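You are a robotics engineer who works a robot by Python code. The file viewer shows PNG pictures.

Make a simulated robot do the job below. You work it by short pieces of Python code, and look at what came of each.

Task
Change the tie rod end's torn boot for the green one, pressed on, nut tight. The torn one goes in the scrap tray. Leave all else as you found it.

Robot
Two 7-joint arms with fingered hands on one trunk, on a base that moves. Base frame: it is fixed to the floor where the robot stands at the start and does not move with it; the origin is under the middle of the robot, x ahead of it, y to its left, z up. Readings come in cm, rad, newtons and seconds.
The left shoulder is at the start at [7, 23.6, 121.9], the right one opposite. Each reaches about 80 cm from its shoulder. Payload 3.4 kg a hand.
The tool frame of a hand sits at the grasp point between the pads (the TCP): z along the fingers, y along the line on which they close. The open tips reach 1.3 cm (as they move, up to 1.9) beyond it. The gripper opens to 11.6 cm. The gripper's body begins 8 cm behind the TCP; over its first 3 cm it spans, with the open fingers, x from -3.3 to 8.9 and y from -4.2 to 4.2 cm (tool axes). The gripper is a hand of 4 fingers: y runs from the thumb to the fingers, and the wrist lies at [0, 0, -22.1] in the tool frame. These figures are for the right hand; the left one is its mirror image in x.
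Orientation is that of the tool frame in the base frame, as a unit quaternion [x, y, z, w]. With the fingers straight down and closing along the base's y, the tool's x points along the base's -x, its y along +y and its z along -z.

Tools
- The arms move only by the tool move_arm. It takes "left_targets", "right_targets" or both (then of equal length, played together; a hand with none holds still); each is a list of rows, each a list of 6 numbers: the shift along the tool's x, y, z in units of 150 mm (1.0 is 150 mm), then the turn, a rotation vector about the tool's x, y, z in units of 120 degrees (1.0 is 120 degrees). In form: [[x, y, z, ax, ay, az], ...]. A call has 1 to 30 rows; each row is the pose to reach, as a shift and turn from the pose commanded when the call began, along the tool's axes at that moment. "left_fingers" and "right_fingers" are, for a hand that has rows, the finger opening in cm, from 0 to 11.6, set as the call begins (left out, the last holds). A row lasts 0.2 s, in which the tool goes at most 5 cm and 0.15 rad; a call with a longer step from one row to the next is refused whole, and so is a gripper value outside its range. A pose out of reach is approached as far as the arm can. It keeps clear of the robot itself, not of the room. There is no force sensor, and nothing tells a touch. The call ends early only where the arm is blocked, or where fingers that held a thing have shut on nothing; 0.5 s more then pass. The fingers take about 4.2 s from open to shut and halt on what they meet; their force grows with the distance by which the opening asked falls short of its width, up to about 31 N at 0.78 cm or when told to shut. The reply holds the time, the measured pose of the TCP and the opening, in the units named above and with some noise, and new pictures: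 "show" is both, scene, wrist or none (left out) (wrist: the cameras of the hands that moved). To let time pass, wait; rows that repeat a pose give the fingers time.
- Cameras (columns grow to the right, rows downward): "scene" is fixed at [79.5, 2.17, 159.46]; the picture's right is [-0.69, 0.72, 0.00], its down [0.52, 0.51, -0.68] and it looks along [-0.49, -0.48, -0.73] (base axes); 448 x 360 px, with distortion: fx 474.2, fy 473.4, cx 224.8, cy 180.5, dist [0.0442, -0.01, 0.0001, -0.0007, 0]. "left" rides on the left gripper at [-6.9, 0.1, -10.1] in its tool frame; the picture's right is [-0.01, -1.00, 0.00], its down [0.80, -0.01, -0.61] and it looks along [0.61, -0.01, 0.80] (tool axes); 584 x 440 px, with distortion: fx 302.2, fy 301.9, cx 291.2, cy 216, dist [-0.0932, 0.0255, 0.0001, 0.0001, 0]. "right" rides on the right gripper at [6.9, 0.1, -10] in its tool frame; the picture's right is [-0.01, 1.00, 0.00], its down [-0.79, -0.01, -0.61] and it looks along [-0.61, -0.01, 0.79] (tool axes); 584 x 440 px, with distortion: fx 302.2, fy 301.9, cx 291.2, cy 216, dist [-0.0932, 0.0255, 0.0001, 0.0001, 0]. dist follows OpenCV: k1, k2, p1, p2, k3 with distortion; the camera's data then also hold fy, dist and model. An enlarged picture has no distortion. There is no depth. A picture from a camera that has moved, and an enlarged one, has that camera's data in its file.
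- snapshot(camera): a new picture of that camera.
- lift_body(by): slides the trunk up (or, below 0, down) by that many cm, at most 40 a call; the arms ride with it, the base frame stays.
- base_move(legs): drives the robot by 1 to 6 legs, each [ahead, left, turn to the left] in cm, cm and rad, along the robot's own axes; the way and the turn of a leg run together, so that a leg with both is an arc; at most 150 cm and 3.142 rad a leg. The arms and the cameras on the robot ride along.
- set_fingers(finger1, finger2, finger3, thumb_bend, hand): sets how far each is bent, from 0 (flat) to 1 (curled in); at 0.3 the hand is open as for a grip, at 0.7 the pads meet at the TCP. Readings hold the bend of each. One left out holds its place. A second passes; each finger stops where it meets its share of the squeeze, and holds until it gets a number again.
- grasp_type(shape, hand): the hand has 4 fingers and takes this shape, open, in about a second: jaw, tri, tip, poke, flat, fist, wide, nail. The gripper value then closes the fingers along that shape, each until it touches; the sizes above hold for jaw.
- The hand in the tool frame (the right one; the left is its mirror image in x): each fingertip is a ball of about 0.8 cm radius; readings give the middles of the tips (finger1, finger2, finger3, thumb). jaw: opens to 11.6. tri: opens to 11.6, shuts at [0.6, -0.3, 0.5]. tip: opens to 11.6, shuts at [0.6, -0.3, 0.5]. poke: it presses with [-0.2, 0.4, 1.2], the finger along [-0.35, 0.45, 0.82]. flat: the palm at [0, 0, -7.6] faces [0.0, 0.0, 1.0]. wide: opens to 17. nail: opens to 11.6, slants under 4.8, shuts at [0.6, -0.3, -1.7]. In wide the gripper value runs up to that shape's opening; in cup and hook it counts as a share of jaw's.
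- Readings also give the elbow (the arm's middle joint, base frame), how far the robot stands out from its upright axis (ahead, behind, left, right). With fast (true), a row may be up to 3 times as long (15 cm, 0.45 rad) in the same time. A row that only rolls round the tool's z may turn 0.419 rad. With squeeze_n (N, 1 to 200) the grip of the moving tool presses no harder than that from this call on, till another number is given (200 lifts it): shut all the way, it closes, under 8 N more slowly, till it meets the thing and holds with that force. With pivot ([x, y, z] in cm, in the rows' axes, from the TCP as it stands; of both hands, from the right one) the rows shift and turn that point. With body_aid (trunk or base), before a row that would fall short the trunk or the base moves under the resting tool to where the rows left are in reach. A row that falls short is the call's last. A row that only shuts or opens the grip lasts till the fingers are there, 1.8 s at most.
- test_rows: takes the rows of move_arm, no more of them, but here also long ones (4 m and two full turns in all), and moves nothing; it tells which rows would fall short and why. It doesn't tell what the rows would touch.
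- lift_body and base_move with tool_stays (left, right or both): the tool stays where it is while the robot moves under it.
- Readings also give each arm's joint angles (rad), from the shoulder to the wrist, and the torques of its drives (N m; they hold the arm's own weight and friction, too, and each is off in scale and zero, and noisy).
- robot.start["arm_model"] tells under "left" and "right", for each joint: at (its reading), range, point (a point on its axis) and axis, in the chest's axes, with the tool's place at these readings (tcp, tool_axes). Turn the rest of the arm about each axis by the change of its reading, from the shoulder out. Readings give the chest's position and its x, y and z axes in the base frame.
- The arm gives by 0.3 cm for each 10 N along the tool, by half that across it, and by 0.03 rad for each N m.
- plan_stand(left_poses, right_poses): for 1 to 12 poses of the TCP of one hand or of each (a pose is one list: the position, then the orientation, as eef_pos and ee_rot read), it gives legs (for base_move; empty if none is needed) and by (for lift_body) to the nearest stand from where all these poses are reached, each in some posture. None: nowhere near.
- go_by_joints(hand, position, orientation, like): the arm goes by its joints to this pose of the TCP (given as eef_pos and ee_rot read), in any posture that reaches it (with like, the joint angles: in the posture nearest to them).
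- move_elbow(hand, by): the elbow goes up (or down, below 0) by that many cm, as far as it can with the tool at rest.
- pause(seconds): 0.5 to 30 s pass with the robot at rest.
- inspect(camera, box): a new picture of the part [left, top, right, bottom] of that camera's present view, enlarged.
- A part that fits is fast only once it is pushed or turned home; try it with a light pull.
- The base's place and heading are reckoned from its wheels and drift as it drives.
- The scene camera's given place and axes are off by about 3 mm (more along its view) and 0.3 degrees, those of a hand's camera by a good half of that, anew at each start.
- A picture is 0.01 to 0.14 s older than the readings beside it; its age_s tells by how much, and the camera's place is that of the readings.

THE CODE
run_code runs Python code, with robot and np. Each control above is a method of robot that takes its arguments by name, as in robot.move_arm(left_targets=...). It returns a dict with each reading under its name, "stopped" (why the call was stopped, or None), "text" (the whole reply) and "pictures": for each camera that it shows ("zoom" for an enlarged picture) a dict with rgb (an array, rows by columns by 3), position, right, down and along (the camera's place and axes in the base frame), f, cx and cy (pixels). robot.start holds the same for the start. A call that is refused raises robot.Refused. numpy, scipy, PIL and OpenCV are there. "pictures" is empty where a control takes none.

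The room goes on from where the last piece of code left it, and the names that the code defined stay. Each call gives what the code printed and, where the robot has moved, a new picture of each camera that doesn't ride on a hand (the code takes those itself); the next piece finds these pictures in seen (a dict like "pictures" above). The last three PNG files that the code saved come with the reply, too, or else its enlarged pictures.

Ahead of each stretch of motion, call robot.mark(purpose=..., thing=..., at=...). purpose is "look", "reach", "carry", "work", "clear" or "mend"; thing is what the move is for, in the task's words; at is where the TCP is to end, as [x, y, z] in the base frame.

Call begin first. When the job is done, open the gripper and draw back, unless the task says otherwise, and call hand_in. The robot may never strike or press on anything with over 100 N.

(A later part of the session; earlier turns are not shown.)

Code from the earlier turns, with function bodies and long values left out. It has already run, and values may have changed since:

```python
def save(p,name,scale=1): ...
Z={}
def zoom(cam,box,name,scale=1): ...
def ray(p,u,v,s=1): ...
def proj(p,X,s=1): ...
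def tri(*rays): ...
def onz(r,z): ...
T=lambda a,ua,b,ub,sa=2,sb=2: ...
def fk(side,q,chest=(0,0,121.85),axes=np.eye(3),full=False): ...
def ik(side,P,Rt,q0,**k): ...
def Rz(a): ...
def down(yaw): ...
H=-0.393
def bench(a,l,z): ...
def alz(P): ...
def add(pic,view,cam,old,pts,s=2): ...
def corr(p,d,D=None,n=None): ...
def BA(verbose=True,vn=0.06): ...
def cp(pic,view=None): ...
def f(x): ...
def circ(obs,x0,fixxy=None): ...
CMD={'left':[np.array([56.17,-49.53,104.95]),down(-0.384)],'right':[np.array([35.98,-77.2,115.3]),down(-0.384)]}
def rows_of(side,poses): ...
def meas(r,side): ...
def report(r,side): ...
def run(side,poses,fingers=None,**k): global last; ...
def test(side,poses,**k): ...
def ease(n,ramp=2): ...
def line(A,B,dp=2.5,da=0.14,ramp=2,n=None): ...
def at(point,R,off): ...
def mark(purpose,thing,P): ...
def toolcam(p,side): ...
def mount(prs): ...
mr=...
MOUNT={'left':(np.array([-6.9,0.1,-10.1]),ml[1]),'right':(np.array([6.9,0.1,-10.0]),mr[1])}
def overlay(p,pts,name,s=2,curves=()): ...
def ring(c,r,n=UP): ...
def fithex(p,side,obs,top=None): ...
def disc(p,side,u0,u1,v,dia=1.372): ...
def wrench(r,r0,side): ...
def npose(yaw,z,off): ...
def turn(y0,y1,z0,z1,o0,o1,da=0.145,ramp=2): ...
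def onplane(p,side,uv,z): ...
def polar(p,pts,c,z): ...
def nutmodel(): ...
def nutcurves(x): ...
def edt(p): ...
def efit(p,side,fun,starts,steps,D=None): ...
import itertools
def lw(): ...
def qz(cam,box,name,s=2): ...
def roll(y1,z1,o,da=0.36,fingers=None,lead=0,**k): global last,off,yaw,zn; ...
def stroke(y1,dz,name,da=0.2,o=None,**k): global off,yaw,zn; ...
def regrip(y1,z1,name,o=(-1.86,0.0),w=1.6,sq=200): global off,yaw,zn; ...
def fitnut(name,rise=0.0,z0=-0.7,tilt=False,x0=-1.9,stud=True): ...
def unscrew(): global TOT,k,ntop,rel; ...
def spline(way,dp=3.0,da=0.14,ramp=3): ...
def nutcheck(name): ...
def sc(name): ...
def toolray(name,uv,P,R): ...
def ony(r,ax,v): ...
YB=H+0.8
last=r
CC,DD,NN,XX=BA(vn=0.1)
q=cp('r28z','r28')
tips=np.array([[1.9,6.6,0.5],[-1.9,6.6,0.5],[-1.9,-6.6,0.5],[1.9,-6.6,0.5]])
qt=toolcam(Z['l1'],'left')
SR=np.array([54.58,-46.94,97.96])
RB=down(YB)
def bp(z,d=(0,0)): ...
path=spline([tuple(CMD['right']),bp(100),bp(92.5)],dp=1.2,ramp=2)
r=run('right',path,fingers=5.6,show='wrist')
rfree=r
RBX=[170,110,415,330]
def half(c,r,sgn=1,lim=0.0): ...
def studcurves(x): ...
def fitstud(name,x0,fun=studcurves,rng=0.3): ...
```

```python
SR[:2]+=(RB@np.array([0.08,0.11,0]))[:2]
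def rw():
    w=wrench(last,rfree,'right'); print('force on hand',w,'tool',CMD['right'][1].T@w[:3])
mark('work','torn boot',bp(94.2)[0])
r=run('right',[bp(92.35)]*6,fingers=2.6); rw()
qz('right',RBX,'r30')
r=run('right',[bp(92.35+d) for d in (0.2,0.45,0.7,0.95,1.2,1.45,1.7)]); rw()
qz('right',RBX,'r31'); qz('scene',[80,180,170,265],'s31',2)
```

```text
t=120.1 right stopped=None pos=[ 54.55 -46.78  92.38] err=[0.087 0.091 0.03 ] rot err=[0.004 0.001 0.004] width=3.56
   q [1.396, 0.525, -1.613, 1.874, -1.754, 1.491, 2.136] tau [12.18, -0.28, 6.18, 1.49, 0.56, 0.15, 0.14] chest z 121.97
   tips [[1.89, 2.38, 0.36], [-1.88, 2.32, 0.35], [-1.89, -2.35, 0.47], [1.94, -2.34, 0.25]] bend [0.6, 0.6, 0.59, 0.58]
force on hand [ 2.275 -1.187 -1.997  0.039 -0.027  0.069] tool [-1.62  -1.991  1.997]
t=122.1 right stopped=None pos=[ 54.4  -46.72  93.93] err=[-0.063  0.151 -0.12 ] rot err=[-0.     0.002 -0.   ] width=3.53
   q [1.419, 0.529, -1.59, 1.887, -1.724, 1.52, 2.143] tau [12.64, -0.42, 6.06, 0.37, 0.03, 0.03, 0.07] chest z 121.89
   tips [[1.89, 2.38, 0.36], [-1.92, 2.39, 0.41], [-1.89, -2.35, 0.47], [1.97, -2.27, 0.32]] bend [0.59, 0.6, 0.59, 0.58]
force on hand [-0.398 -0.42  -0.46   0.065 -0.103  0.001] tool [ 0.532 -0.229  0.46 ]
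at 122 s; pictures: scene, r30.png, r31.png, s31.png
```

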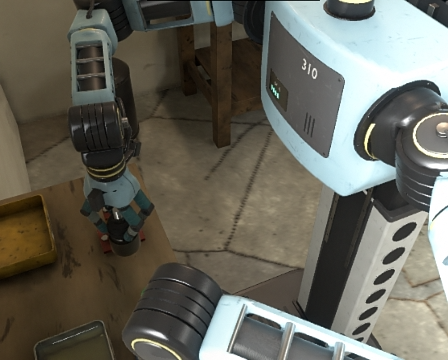

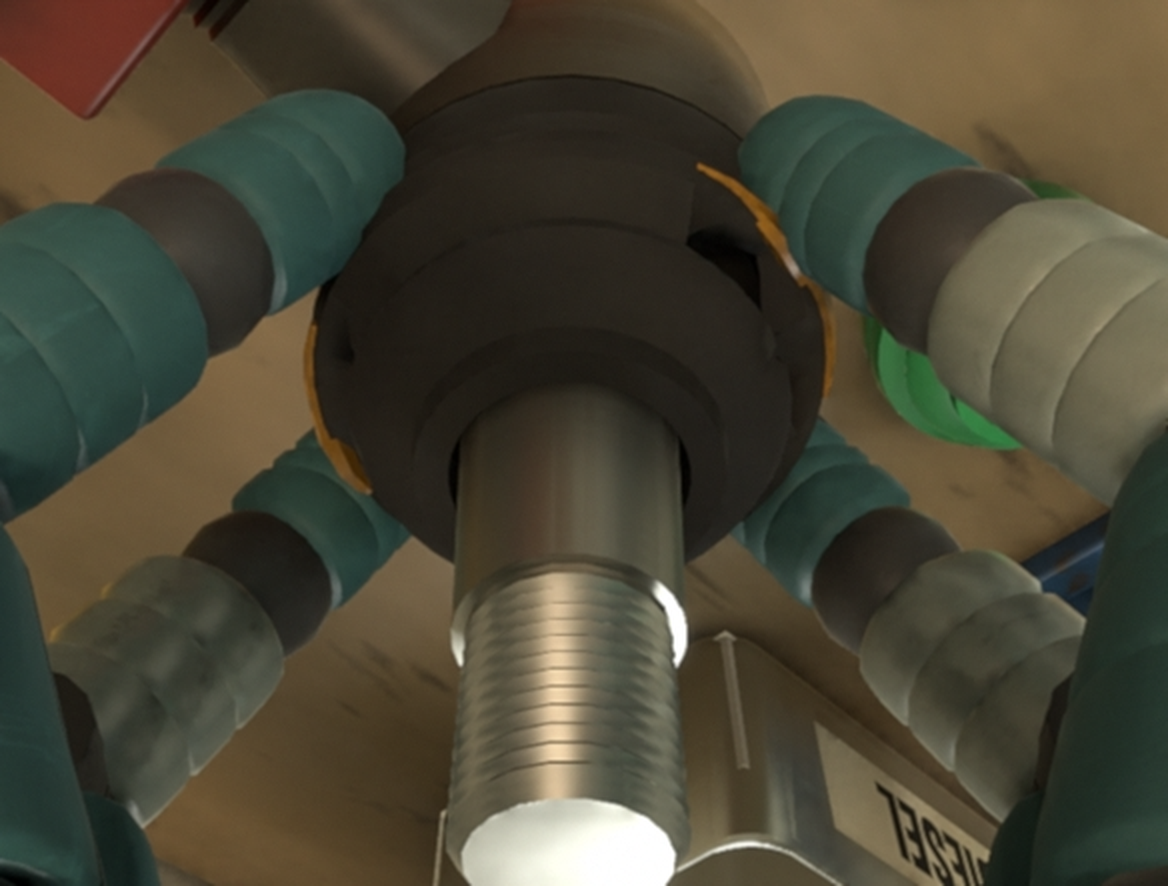

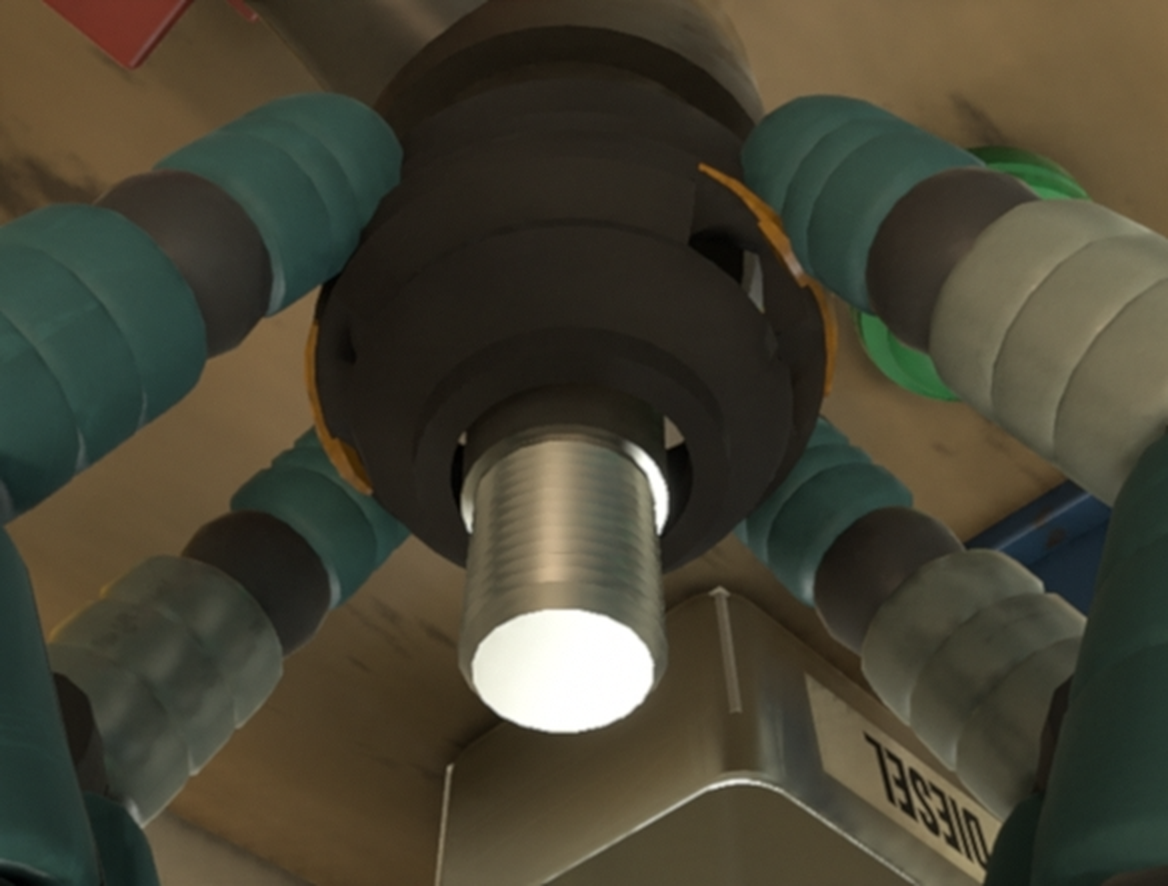

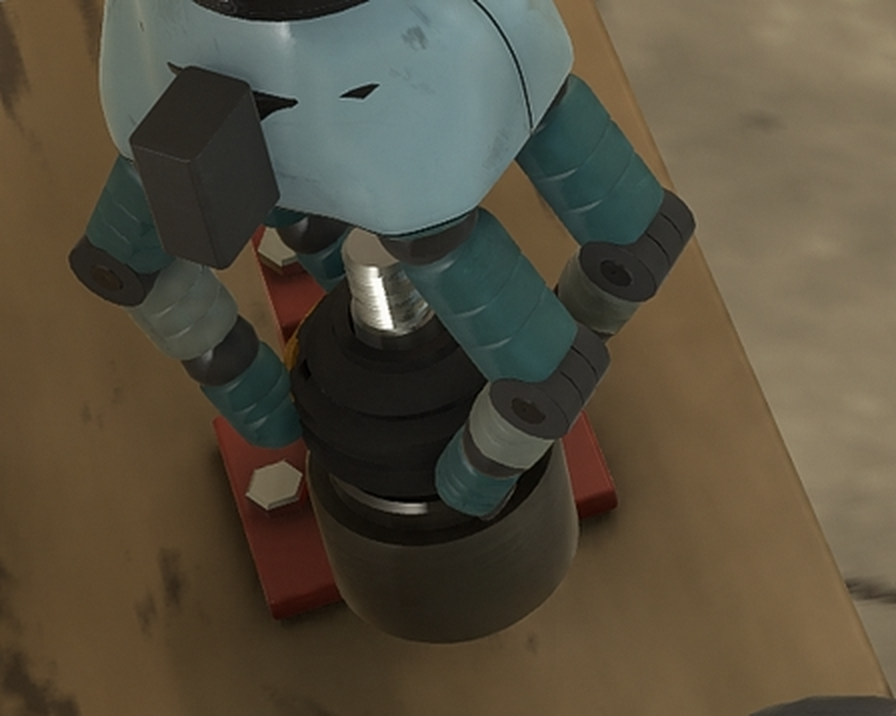

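```python
print(disc(Z['r31'],'right',471,654,671))
print('tray far',alz(onz(ray(cp('l3_b','l3'),197,615,2),85.3)),alz(XX['t1']),alz(XX['t2']))
print('tray floor spot',tri(ray(cp('l3_b','l3'),345,362,2),ray(cp('r_tray','r0'),574,354,1.5)),tri(ray(cp('l3_b','l3'),210,479,2),ray(cp('r_tray','r0'),548,474,1.5)))
RT=down(H)
way=[tuple(CMD['right']),bp(97),bp(100.0),(bench(69.8,-23.4,101.3),down(YB-0.05)),(bench(78,-30,99.5),down(H+0.4)),(bench(85.5,-35.5,91),down(H+0.03)),(bench(86.3,-36,87),RT),(bench(86.3,-36,83.8),RT)]
path=[bp(94.05+d) for d in (0.5,1.4,2.5,3.7,4.9,6.1)]+spline([bp(100.15)]+way[3:],dp=2.8,ramp=2); print(len(path)); test('right',path)
```

```text
[ 0.034 -0.081 -4.057]
tray far [ 92.443 -28.44   85.3  ] [ 81.199 -28.771  85.424] [ 81.302 -43.857  85.215]
tray floor spot (array([ 67.852, -61.683,  81.902]), [0.037, 0.037]) (array([ 73.412, -63.925,  81.512]), [0.02, 0.02])
19
every row is in reach
right fingertips at the last pose, as now bent (base frame): [[65.1, -63.4, 83.4], [68.6, -64.8, 83.4], [66.8, -69.3, 83.4], [63.3, -67.7, 83.5]]
at 122 s; pictures: scene
```

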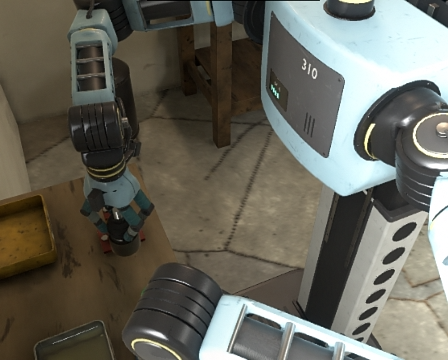

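```python
way=[bp(100.15),(bench(69.6,-23.3,101.3),down(YB-0.05)),(bench(78,-30,99.5),down(H+0.4)),(bench(85.8,-35.6,91),down(H+0.03)),(bench(86.7,-36.2,87),RT),(bench(86.7,-36.2,83.6),RT)]
path=[bp(94.05+d) for d in (0.5,1.4,2.5,3.7,4.9,6.1)]+spline(way,dp=2.8,ramp=2)
mark('carry','torn boot',path[-1][0])
r=run('right',path,show='wrist'); rw(); save(r['pictures']['right'],'r.png',1.5)
qz('scene',[0,170,170,300],'s32',2); qz('scene',[85,185,165,265],'s_bare',2)
```

```text
t=126.6 right stopped=None pos=[ 66.43 -66.44  83.62] err=[0.203 0.203 0.02 ] rot err=[-0.002 -0.002  0.003] width=3.53
   q [1.264, 0.386, -1.55, 0.869, -1.731, 1.311, 2.079] tau [12.82, -0.07, 3.36, 0.35, 0.02, -0.07, 0.07] chest z 122.02
   tips [[1.89, 2.38, 0.36], [-1.88, 2.29, 0.36], [-1.89, -2.35, 0.47], [1.82, -2.36, 0.35]] bend [0.59, 0.6, 0.59, 0.58]
force on hand [-0.625 -0.037  3.073  0.035 -0.053 -0.001] tool [ 0.563 -0.274 -3.073]
at 127 s; pictures: scene, r.png, s32.png, s_bare.png
```

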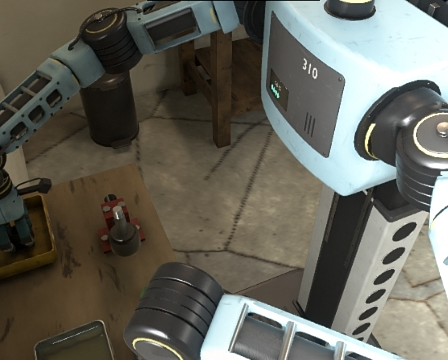

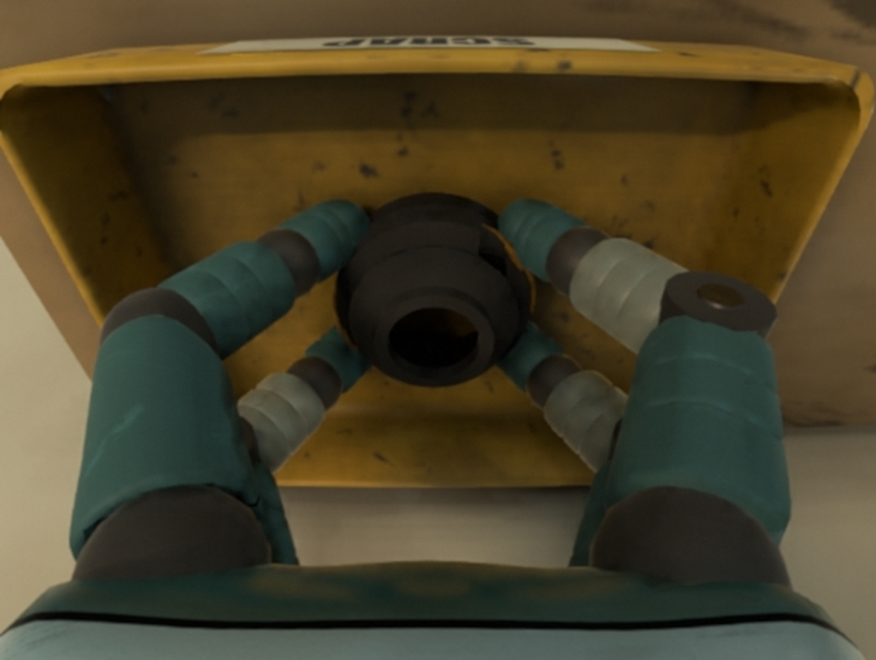

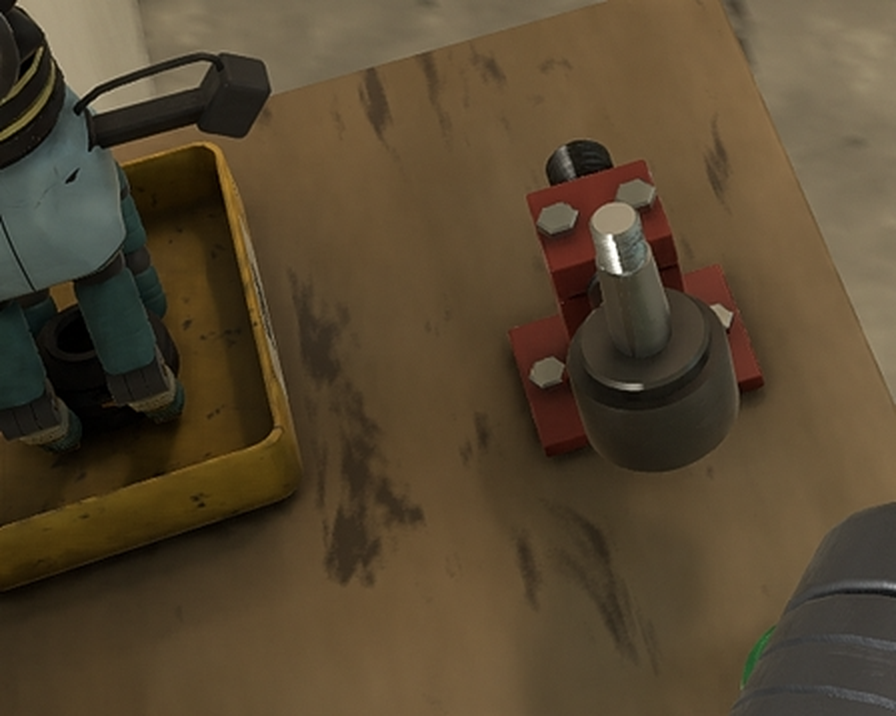

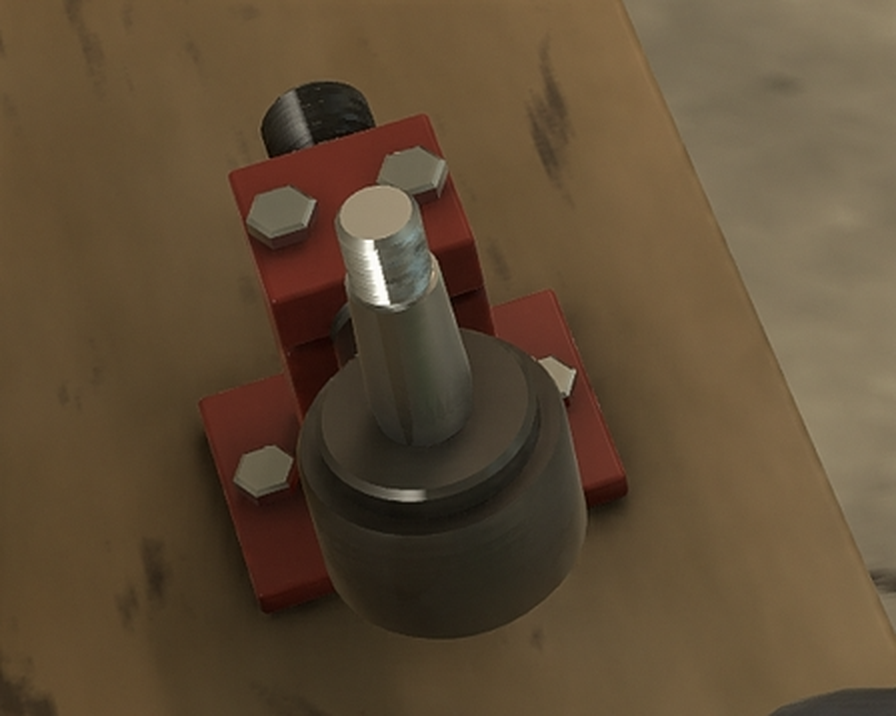

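```python
mark('clear','torn boot',bench(86.7,-36.2,90))
r=run('right',[tuple(CMD['right'])],fingers=5.4)
P29=XX['stud']-RB@np.array([0.09,0.12,-5.44])
print('knuckles',ony(toolray('s29',(630,312),P29,RB),0,0.9),ony(toolray('s29',(546,452),P29,RB),0,-2.9),ony(toolray('s29',(90,305),P29,RB),0,-2.9))
print('seat',circ([(sc('s_bare'),[(405,490),(335,452),(490,466),(529,400),(324,410),(490,337)])],[54.6,-47,2,92],XX['stud'][:2]),circ([(sc('s_bare'),[(420,534),(330,507),(510,503),(555,445)])],[54.6,-47,2.6,91],XX['stud'][:2]))
print('pan rim',alz(tri(ray(cp('r28','r28'),496,343,1.5),ray(cp('l3','l3'),430,349,1.5))[0]))
G=XX['green']+(SR-XX['stud']); print(G,alz(G))
RG=down(H+0.9)
way=[tuple(CMD['right']),(bench(86.7,-36.2,88),RT),(bench(84,-31,96),down(H+0.25)),(bench(76,-19,101),down(H+0.65)),(np.r_[G[:2],99]+bench(0.8,-0.2,0),down(H+0.88)),(np.r_[G[:2],95],RG)]
path=spline(way,dp=3.2,ramp=2); print(len(path)); test('right',path)
print(np.array([alz(p[0]) for p in path]))
```

```text
t=128.2 right stopped=None pos=[ 66.43 -66.62  83.56] err=[ 0.203  0.023 -0.04 ] rot err=[-0.004 -0.001  0.001] width=3.98
   q [1.264, 0.384, -1.552, 0.869, -1.733, 1.311, 2.082] tau [13.25, 0.52, 3.58, 0.67, 0.12, -0.26, 0.09] chest z 122.0
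   tips [[1.86, 2.34, 0.36], [-1.83, 2.28, 0.3], [-1.88, -2.42, 0.29], [1.86, -2.55, 0.22]] bend [0.6, 0.6, 0.59, 0.55]
knuckles [ 0.9    5.195 -4.449] [-2.9    5.318 -4.549] [-2.9   -4.993 -4.64 ]
seat (array([54.6  , 69.868,  2.044, 91.853]), np.float64(0.052)) (array([54.6  , 69.095,  2.576, 91.12 ]), np.float64(0.019))
pan rim [80.125 -2.949 79.105]
[ 56.253 -37.113  84.932] [ 66.178 -12.741  84.932]
17
every row is in reach
right fingertips at the last pose, as now bent (base frame): [[53.4, -35.9, 94.7], [56.8, -34.2, 94.7], [59.1, -38.4, 94.7], [55.9, -40.3, 94.7]]
[[ 86.7   -36.2    84.645]
 [ 86.7   -36.2    86.661]
 [ 86.591 -35.983  89.437]
 [ 85.905 -34.631  92.165]
 [ 84.867 -32.623  94.563]
 [ 83.792 -30.622  96.283]
 [ 82.554 -28.47   97.699]
 [ 81.064 -26.043  98.998]
 [ 79.401 -23.514 100.06 ]
 [ 77.642 -21.056 100.766]
 [ 75.859 -18.84  100.999]
 [ 73.39  -16.699 100.818]
 [ 70.403 -14.726 100.341]
 [ 67.883 -13.333  99.596]
 [ 66.678 -12.85   98.341]
 [ 66.276 -12.742  96.212]
 [ 66.178 -12.741  95.   ]]
at 128 s; pictures: scene
```

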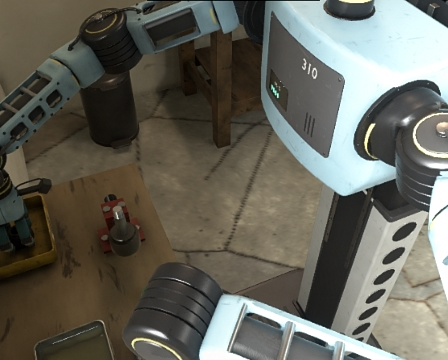

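```python
p=robot.snapshot(camera='right')['pictures']['right']; save(p,'r.png',1.5)
```

```text
at 129 s; pictures: r.png
```

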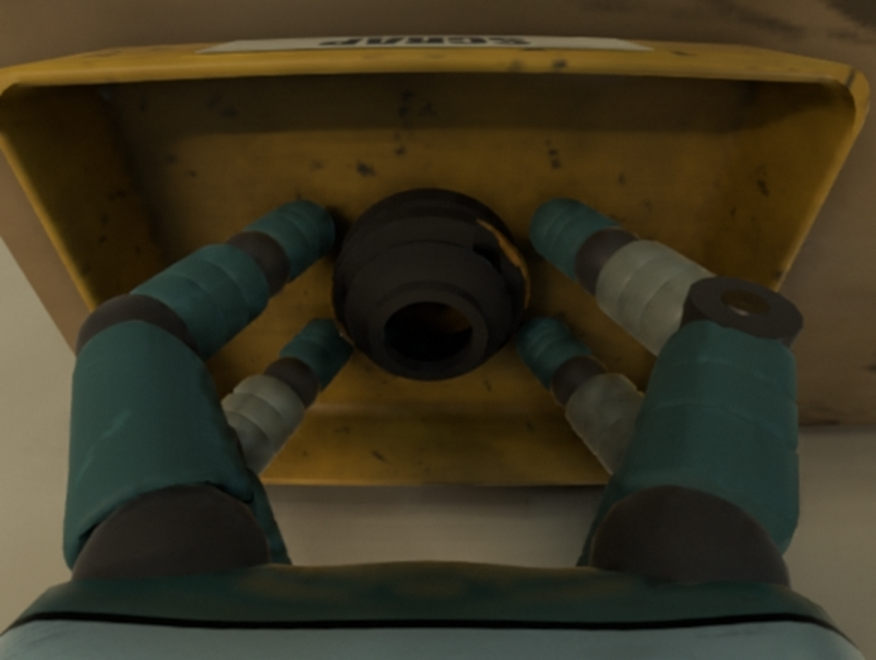

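```python
way[-1]=(np.r_[G[:2],96],RG); way.append((np.r_[G[:2],89],RG))
path=spline(way,dp=3.2,ramp=2)
mark('reach','green boot',np.r_[G[:2],83.5])
r=run('right',path,show='wrist'); rw()
nutcheck('l33')
save(r['pictures']['right'],'r.png',1.5)
qz('right',[200,80,380,230],'r33')
```

```text
t=132.8 right stopped=None pos=[ 56.48 -36.94  89.04] err=[0.227 0.173 0.04 ] rot err=[ 0.004 -0.001 -0.002] width=5.49
   q [1.356, 0.185, -1.681, 1.655, -1.798, 1.438, 2.175] tau [12.22, -0.25, 5.72, 0.87, -0.07, -0.04, 0.1] chest z 121.91
   tips [[1.9, 3.47, 0.52], [-1.89, 3.55, 0.43], [-1.94, -3.53, 0.51], [1.76, -3.67, 0.47]] bend [0.51, 0.51, 0.51, 0.51]
force on hand [-0.143 -0.778  0.738  0.122  0.05   0.022] tool [ 0.503 -0.61  -0.738]
l33 nut top [-1.927 -0.031 -0.008  0.517  0.004 -0.061] cost 0.94
at 133 s; pictures: scene, l33.png, r.png, r33.png
```

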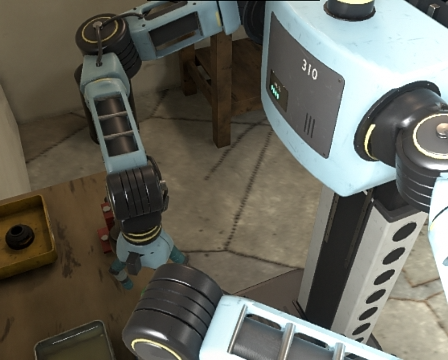

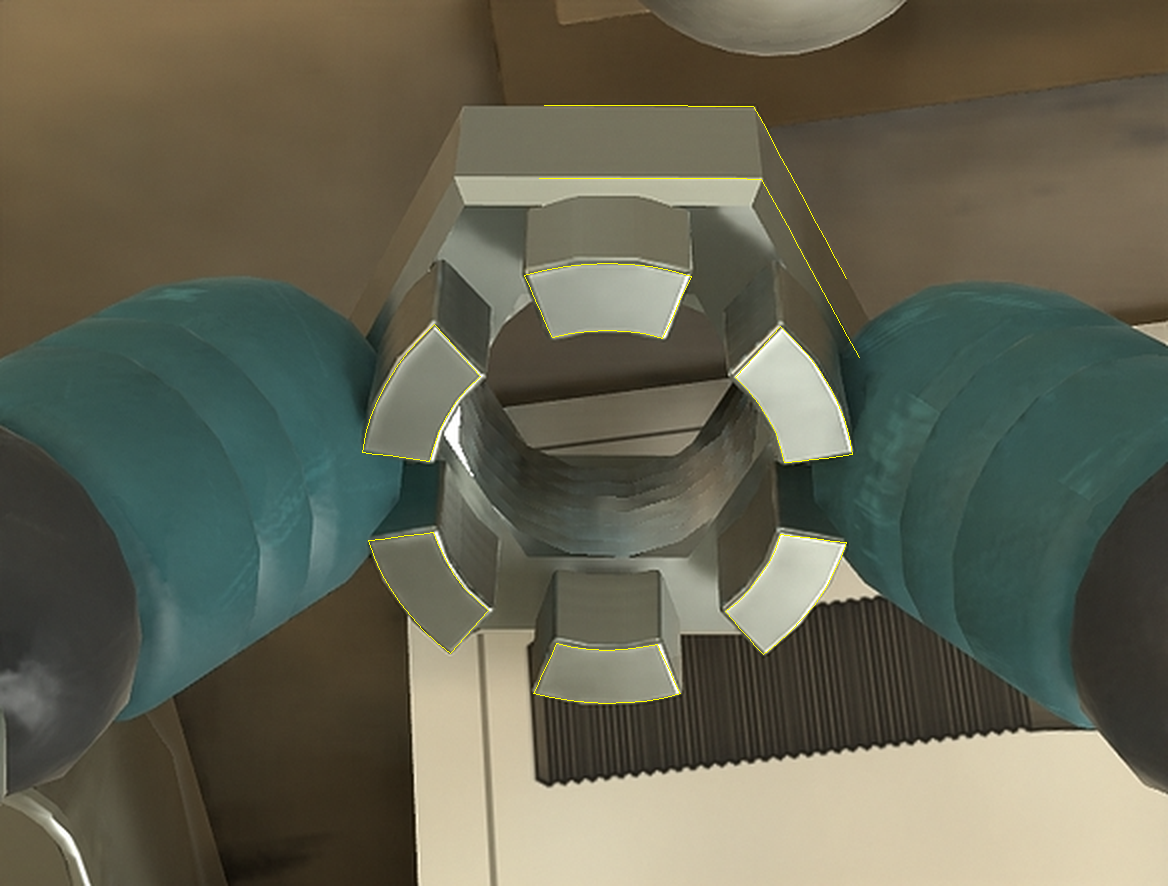

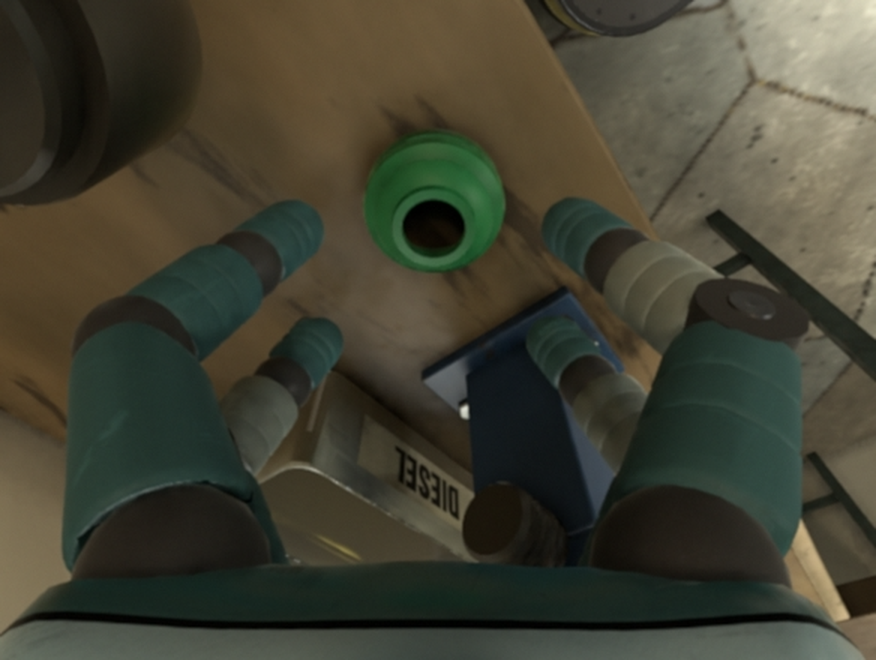

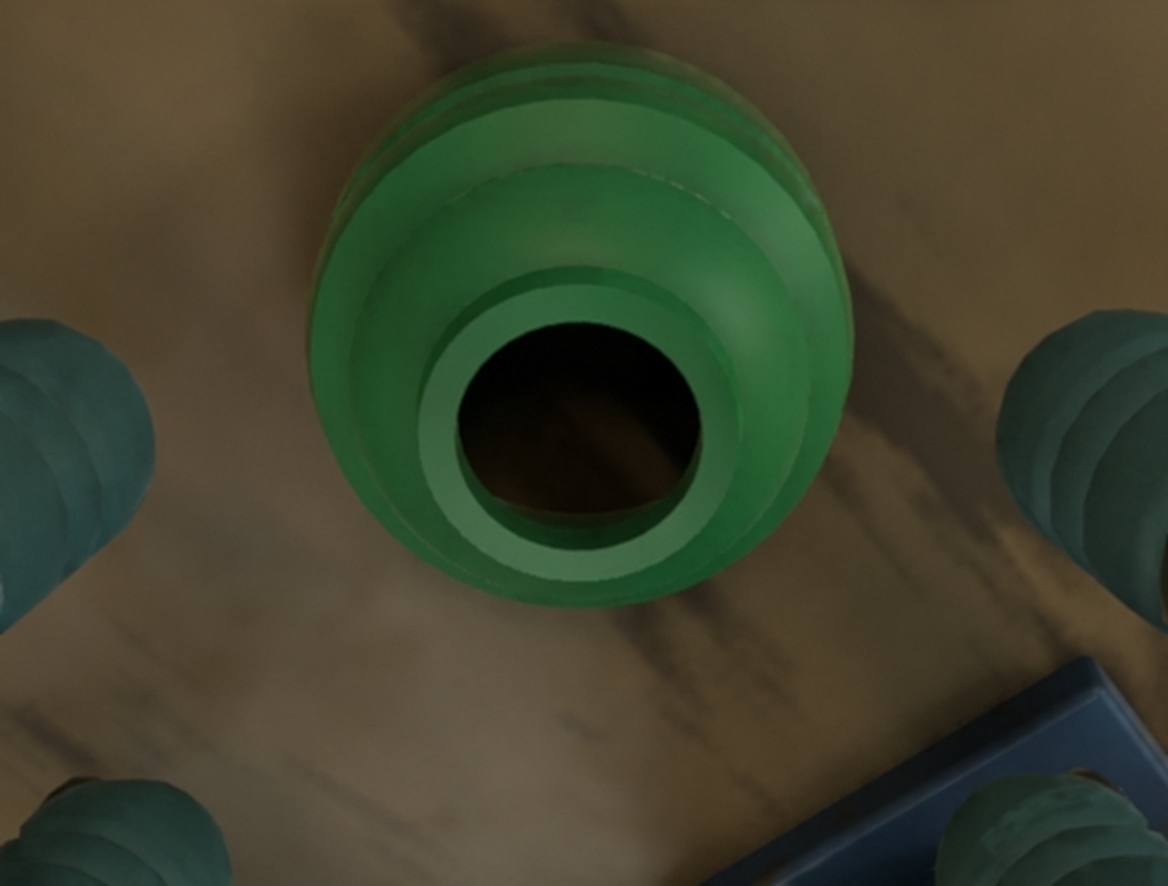

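```python
def greencurves(x): return [ring(x,1.075),ring(x,1.42)]
xg=fitstud('r33',[0,0,4.1],greencurves)
qt=toolcam(last['pictures']['right'],'right')
print('stub end in tool',onz(ray(qt,492,520,1.5),89-92.25))
print('bottom edge',onz(ray(toolcam(Z['r33'],'right'),583,42,2),xg[2]+3.03))
```

```text
r33 [ 0.141 -0.071  4.114] 1.14
stub end in tool [-5.357  1.56  -3.25 ]
bottom edge [ 2.715 -0.013  7.144]
at 133 s; pictures: r33.png
```

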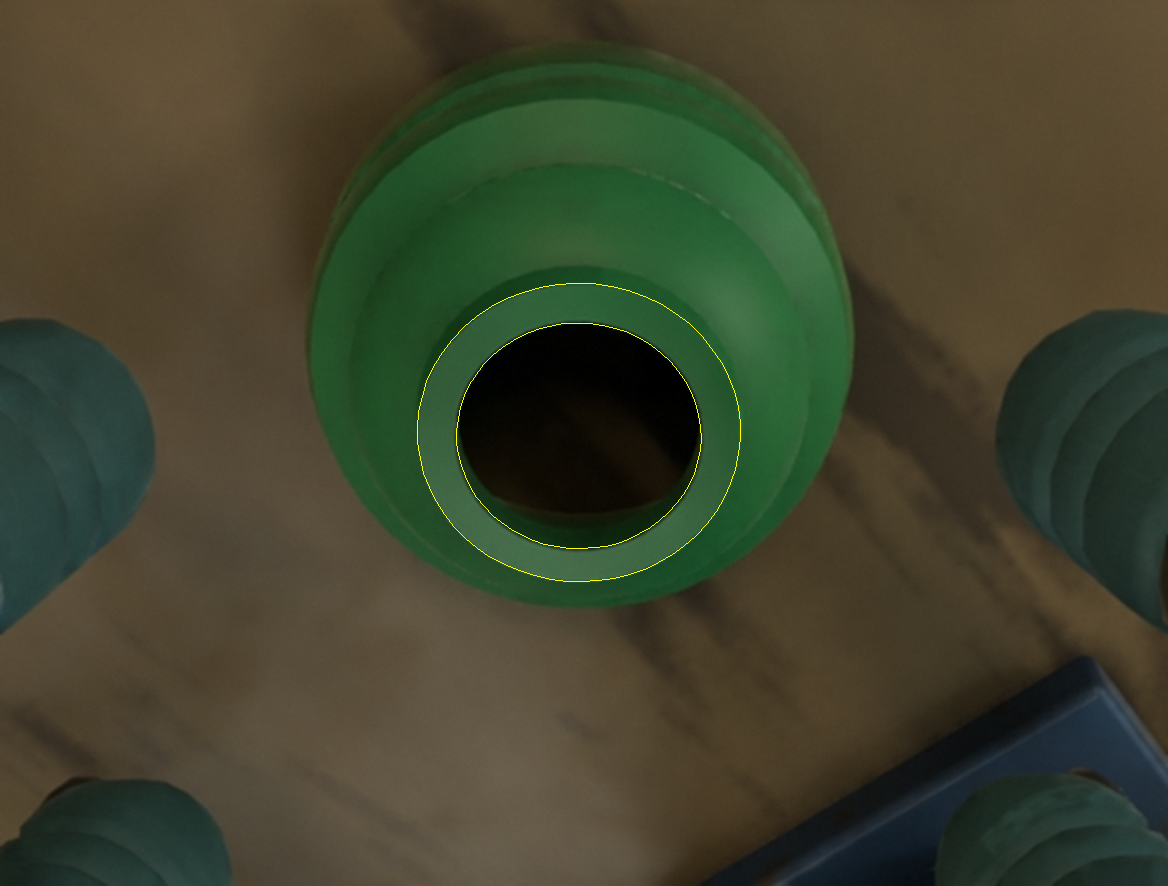

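```python
G2=CMD['right'][0]+RG@np.array([0.13,-0.06,0]); RG2=down(H+0.85)
tg=(np.r_[G2[:2],83.42],RG2)
r=run('right',line(CMD['right'],tg,dp=1.5)); rw(); assert r['stopped'] is None
r=run('right',[tg]*6,fingers=2.6); rw()
qz('right',RBX,'r34'); xg=fitstud('r34',[0,0,-1.5],greencurves)
```

```text
t=134.6 right stopped=None pos=[ 56.09 -37.22  83.3 ] err=[-0.079  0.009 -0.12 ] rot err=[-0.001  0.006  0.003] width=5.49
   q [1.264, 0.162, -1.751, 1.567, -1.878, 1.351, 2.192] tau [11.79, -1.73, 5.24, 1.13, -0.01, -0.07, 0.12] chest z 121.91
   tips [[1.9, 3.47, 0.52], [-1.89, 3.55, 0.43], [-1.94, -3.53, 0.51], [1.76, -3.67, 0.47]] bend [0.51, 0.51, 0.51, 0.51]
force on hand [ 0.349 -2.022  1.746  0.318  0.111  0.026] tool [ 0.579 -1.968 -1.746]
t=137.1 right stopped=None pos=[ 56.08 -37.2   83.29] err=[-0.089  0.029 -0.13 ] rot err=[-0.001  0.006  0.005] width=3.2
   q [1.264, 0.162, -1.751, 1.567, -1.878, 1.351, 2.192] tau [12.29, -0.87, 5.59, 1.02, 0.0, 0.05, 0.09] chest z 121.91
   tips [[1.86, 2.08, 0.41], [-1.96, 2.54, 0.41], [-1.94, -2.55, 0.44], [2.0, -1.9, 0.33]] bend [0.61, 0.58, 0.58, 0.6]
force on hand [ 0.406 -0.968  0.324  0.202  0.064  0.005] tool [ 0.063 -1.048 -0.324]
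r34 [-0.322 -0.041 -1.601] 0.96
at 137 s; pictures: scene, r34.png
```

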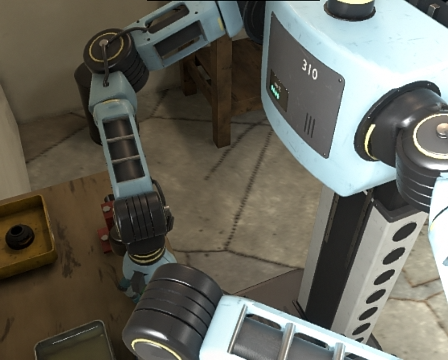

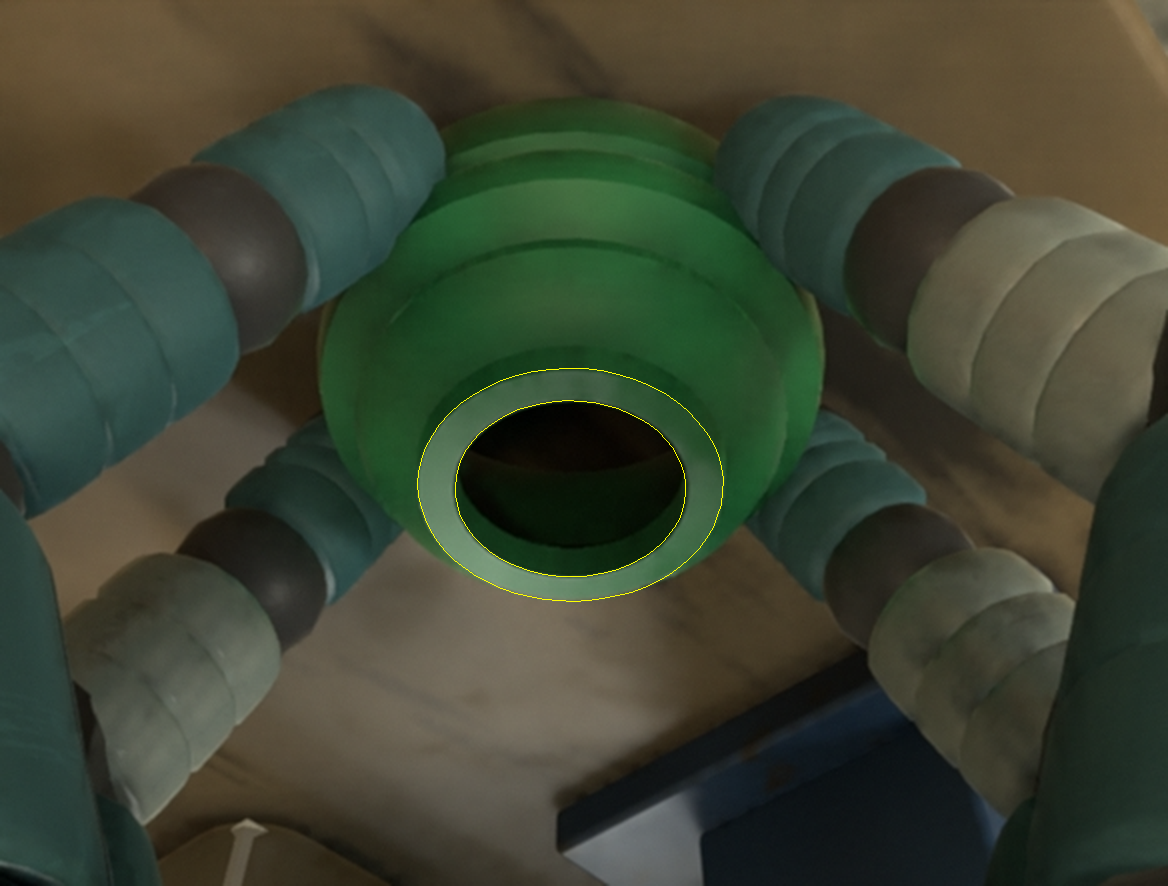

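```python
SR[:2]+=(RB@np.array([0.02,-0.06,0]))[:2]
goff=xg[:2].copy()
def gp(z,R=None): R=RB if R is None else R; return (np.r_[SR[:2],z]-R@np.r_[goff,0],R)
c=CMD['right']; mid=(c[0]+gp(101)[0])/2; mid[2]=101.3
u=c[0]+0.06*(gp(100)[0]-c[0]); u[2]=99.8; v=c[0]+0.95*(gp(100)[0]-c[0]); v[2]=100.5
way=[tuple(c),(np.r_[c[0][:2],96],RG2),(u,RG2),(mid,down(H+0.82)),(v,RB),gp(99.4),gp(98.3)]
path=spline(way,dp=2.0,ramp=3); print(len(path)); print(np.array([alz(p[0]) for p in path]))
mark('carry','green boot',gp(92.6)[0])
r=run('right',path); rw(); rfree2=r
RBW=[150,40,435,300]
qz('right',RBW,'r35'); xg=fitstud('r35',xg,greencurves); qz('scene',[80,165,170,265],'s35',2)
```

```text
17
[[ 66.144 -12.88   83.924]
 [ 66.144 -12.88   84.93 ]
 [ 66.144 -12.88   86.435]
 [ 66.144 -12.88   88.438]
 [ 66.144 -12.88   90.434]
 [ 66.144 -12.88   92.425]
 [ 66.144 -12.88   94.413]
 [ 66.146 -12.888  96.414]
 [ 66.193 -13.136  98.646]
 [ 66.3   -13.689 100.067]
 [ 66.643 -15.469 100.913]
 [ 67.07  -17.684 101.299]
 [ 67.477 -19.801 101.158]
 [ 67.855 -21.759 100.716]
 [ 68.021 -22.621  99.82 ]
 [ 68.036 -22.699  98.811]
 [ 68.036 -22.699  98.3  ]]
t=141.1 right stopped=None pos=[ 54.15 -47.17  98.33] err=[-0.006 -0.146  0.03 ] rot err=[-0.003  0.004  0.004] width=3.19
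   q [1.489, 0.546, -1.527, 1.922, -1.637, 1.599, 2.15] tau [11.93, -0.09, 6.02, 0.12, -0.06, 0.02, 0.11] chest z 121.9
   tips [[1.86, 2.08, 0.41], [-1.9, 2.46, 0.45], [-1.94, -2.55, 0.44], [1.98, -2.0, 0.31]] bend [0.61, 0.58, 0.58, 0.6]
force on hand [-0.793 -0.109  0.441  0.034 -0.112  0.044] tool [ 0.772  0.214 -0.441]
r35 [-0.295 -0.077 -1.621] 0.68
at 141 s; pictures: scene, r35.png, s35.png
```

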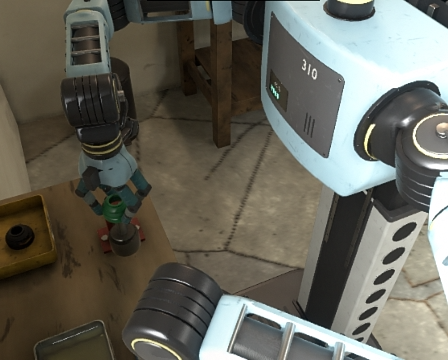

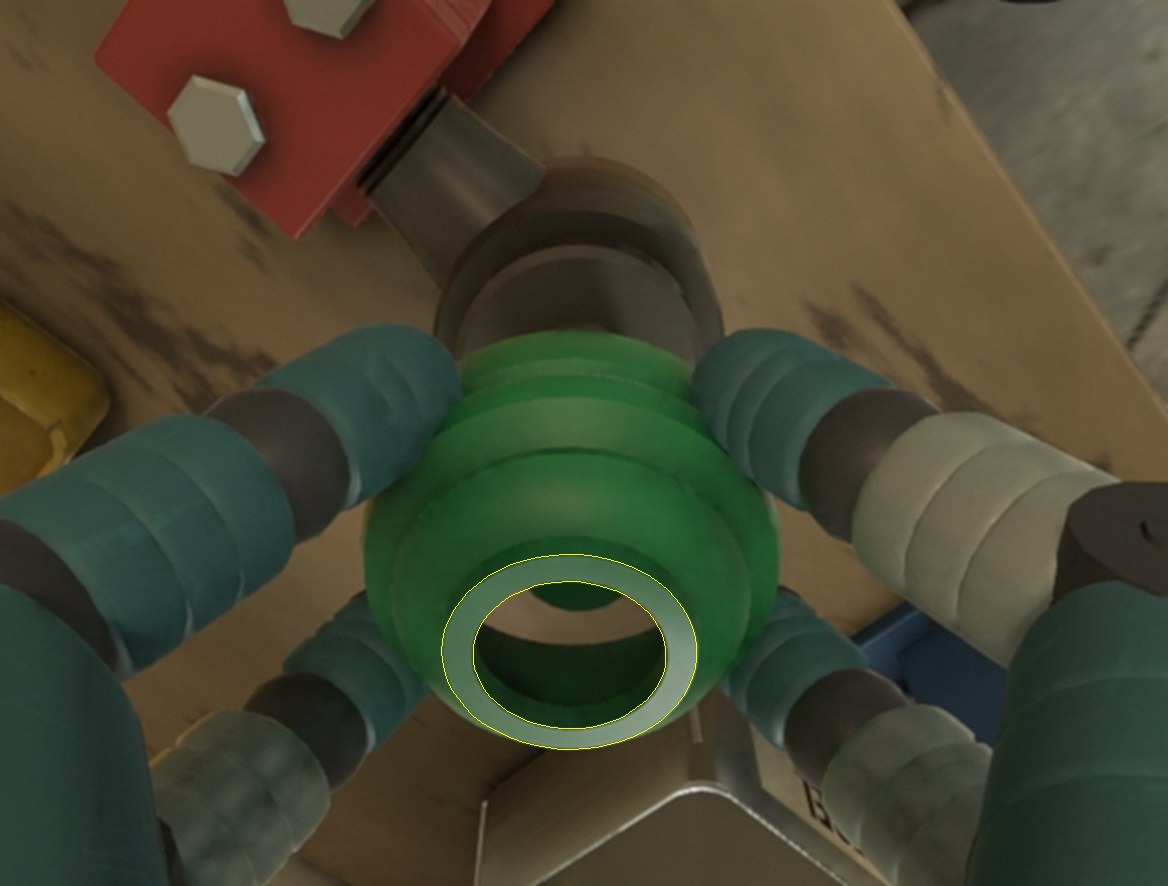

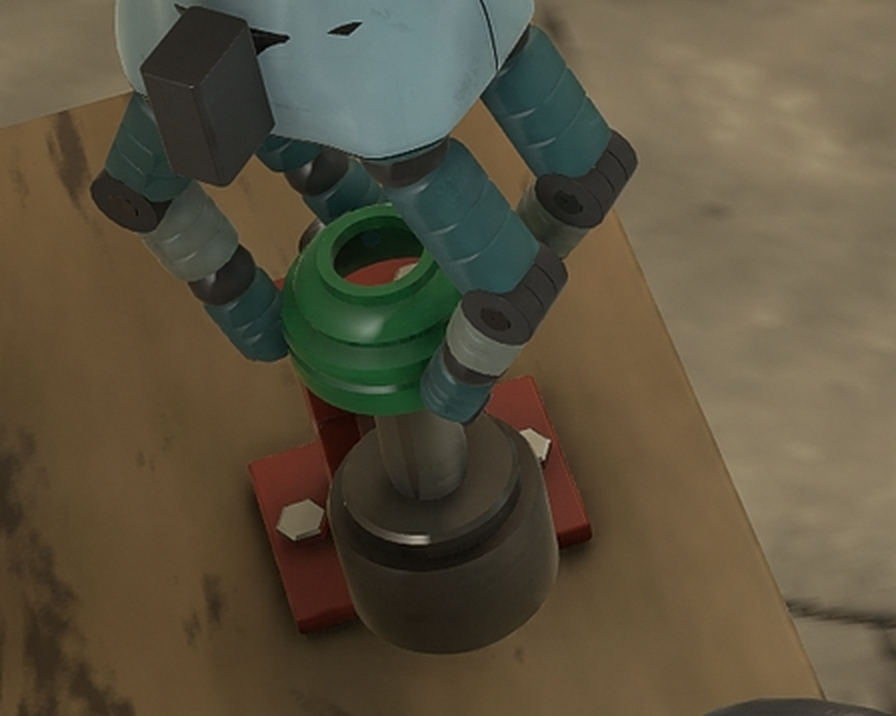

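```python
qt=toolcam(Z['r35'],'right')
zs=98.3-97.98
print('stud far edge',onz(ray(qt,578,609,2),zs)+[0.686,0,0])
print('housing edge',onz(ray(qt,579,210,2),zs+6.79)-[2.584,0,0])
print('bolt bf',onz(ray(qt,214,125,2),zs+6.7)-RB.T@(XX['bf']-XX['stud']))
xs=fitstud('r35',[-0.25,0.02,zs],lambda x:[half(x,0.686,-1,0.65),half(x+[0,0,6.79],2.584,1,0.3)],0.12)
print('scene: boot top',alz(onz(ray(sc('s35'),381,252,2),XX['stud'][2]+0.32+1.62)-XX['stud']))
```

```text
stud far edge [-0.392  0.004  0.32 ]
housing edge [-0.466  0.044  7.11 ]
bolt bf [-0.415  0.032  0.322]
r35 [-0.478  0.008  0.383] 1.48
scene: boot top [-0.144 -0.19   1.94 ]
at 141 s; pictures: r35.png
```

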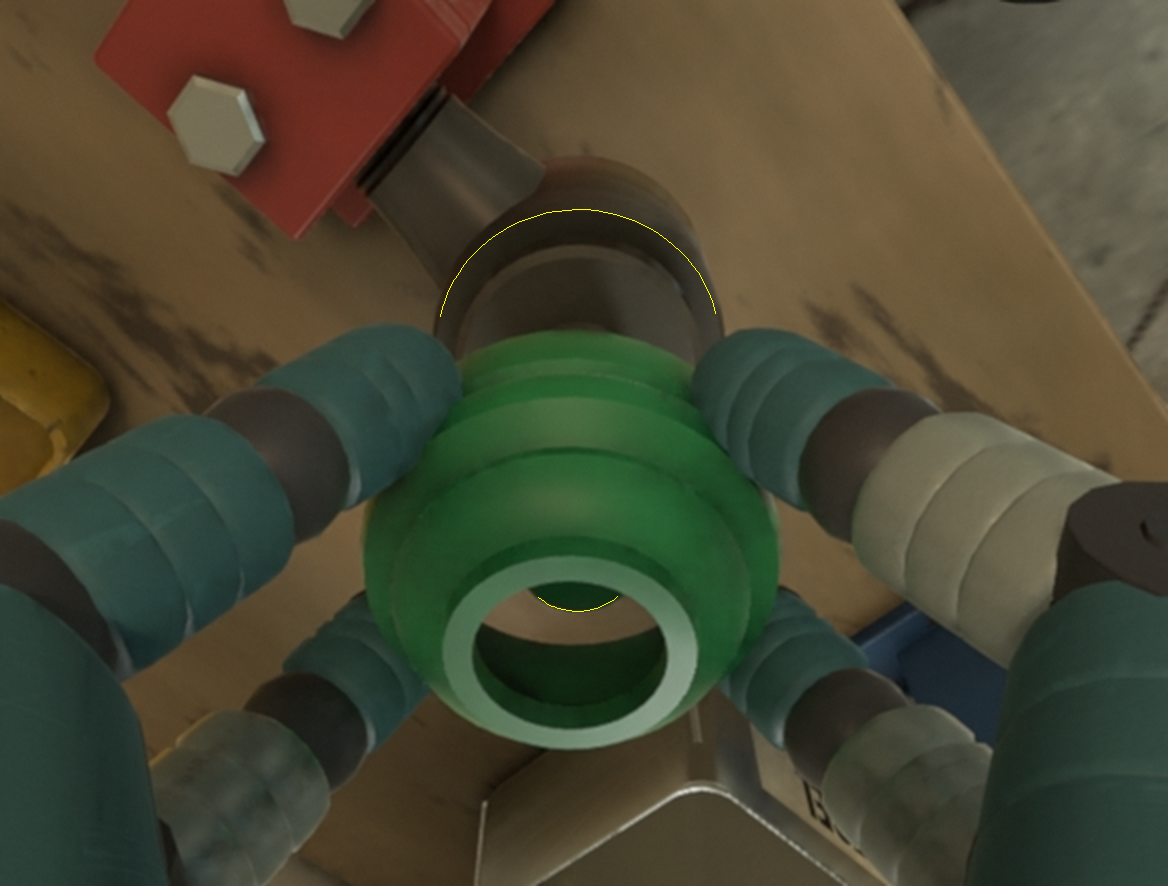

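```python
SR[:2]+=(RB@np.array([-0.15,0.07,0]))[:2]
r=run('right',[gp(z) for z in (98.0,97.5,96.9,96.3,95.7,95.1,94.5,94.0,93.6)]); rw()
RBV=[160,95,425,335]
qz('right',RBV,'r36'); xg=fitstud('r36',xg,greencurves,0.12)
xs=fitstud('r36',[-0.3,-0.05,93.6-97.96],lambda x:[ring(x,0.686),half(x+[0,0,6.79],2.584,1,0.75)],0.18)
qz('scene',[85,185,165,265],'s36',2)
```

```text
t=143.6 right stopped=None pos=[ 54.25 -46.87  93.59] err=[-0.016  0.03  -0.01 ] rot err=[-0.003  0.004  0.004] width=3.11
   q [1.412, 0.531, -1.592, 1.892, -1.731, 1.522, 2.143] tau [11.95, 0.65, 6.06, 0.44, -0.03, -0.03, 0.09] chest z 121.9
   tips [[1.86, 2.08, 0.41], [-1.9, 2.46, 0.45], [-1.9, -2.65, 0.36], [2.01, -2.13, 0.43]] bend [0.61, 0.59, 0.58, 0.6]
force on hand [-0.507  0.041  0.455 -0.042 -0.053  0.025] tool [ 0.45   0.239 -0.455]
r36 [-0.234 -0.123 -1.651] 1.89
r36 [-0.212 -0.108 -4.374] 0.71
at 144 s; pictures: scene, r36.png, s36.png
```

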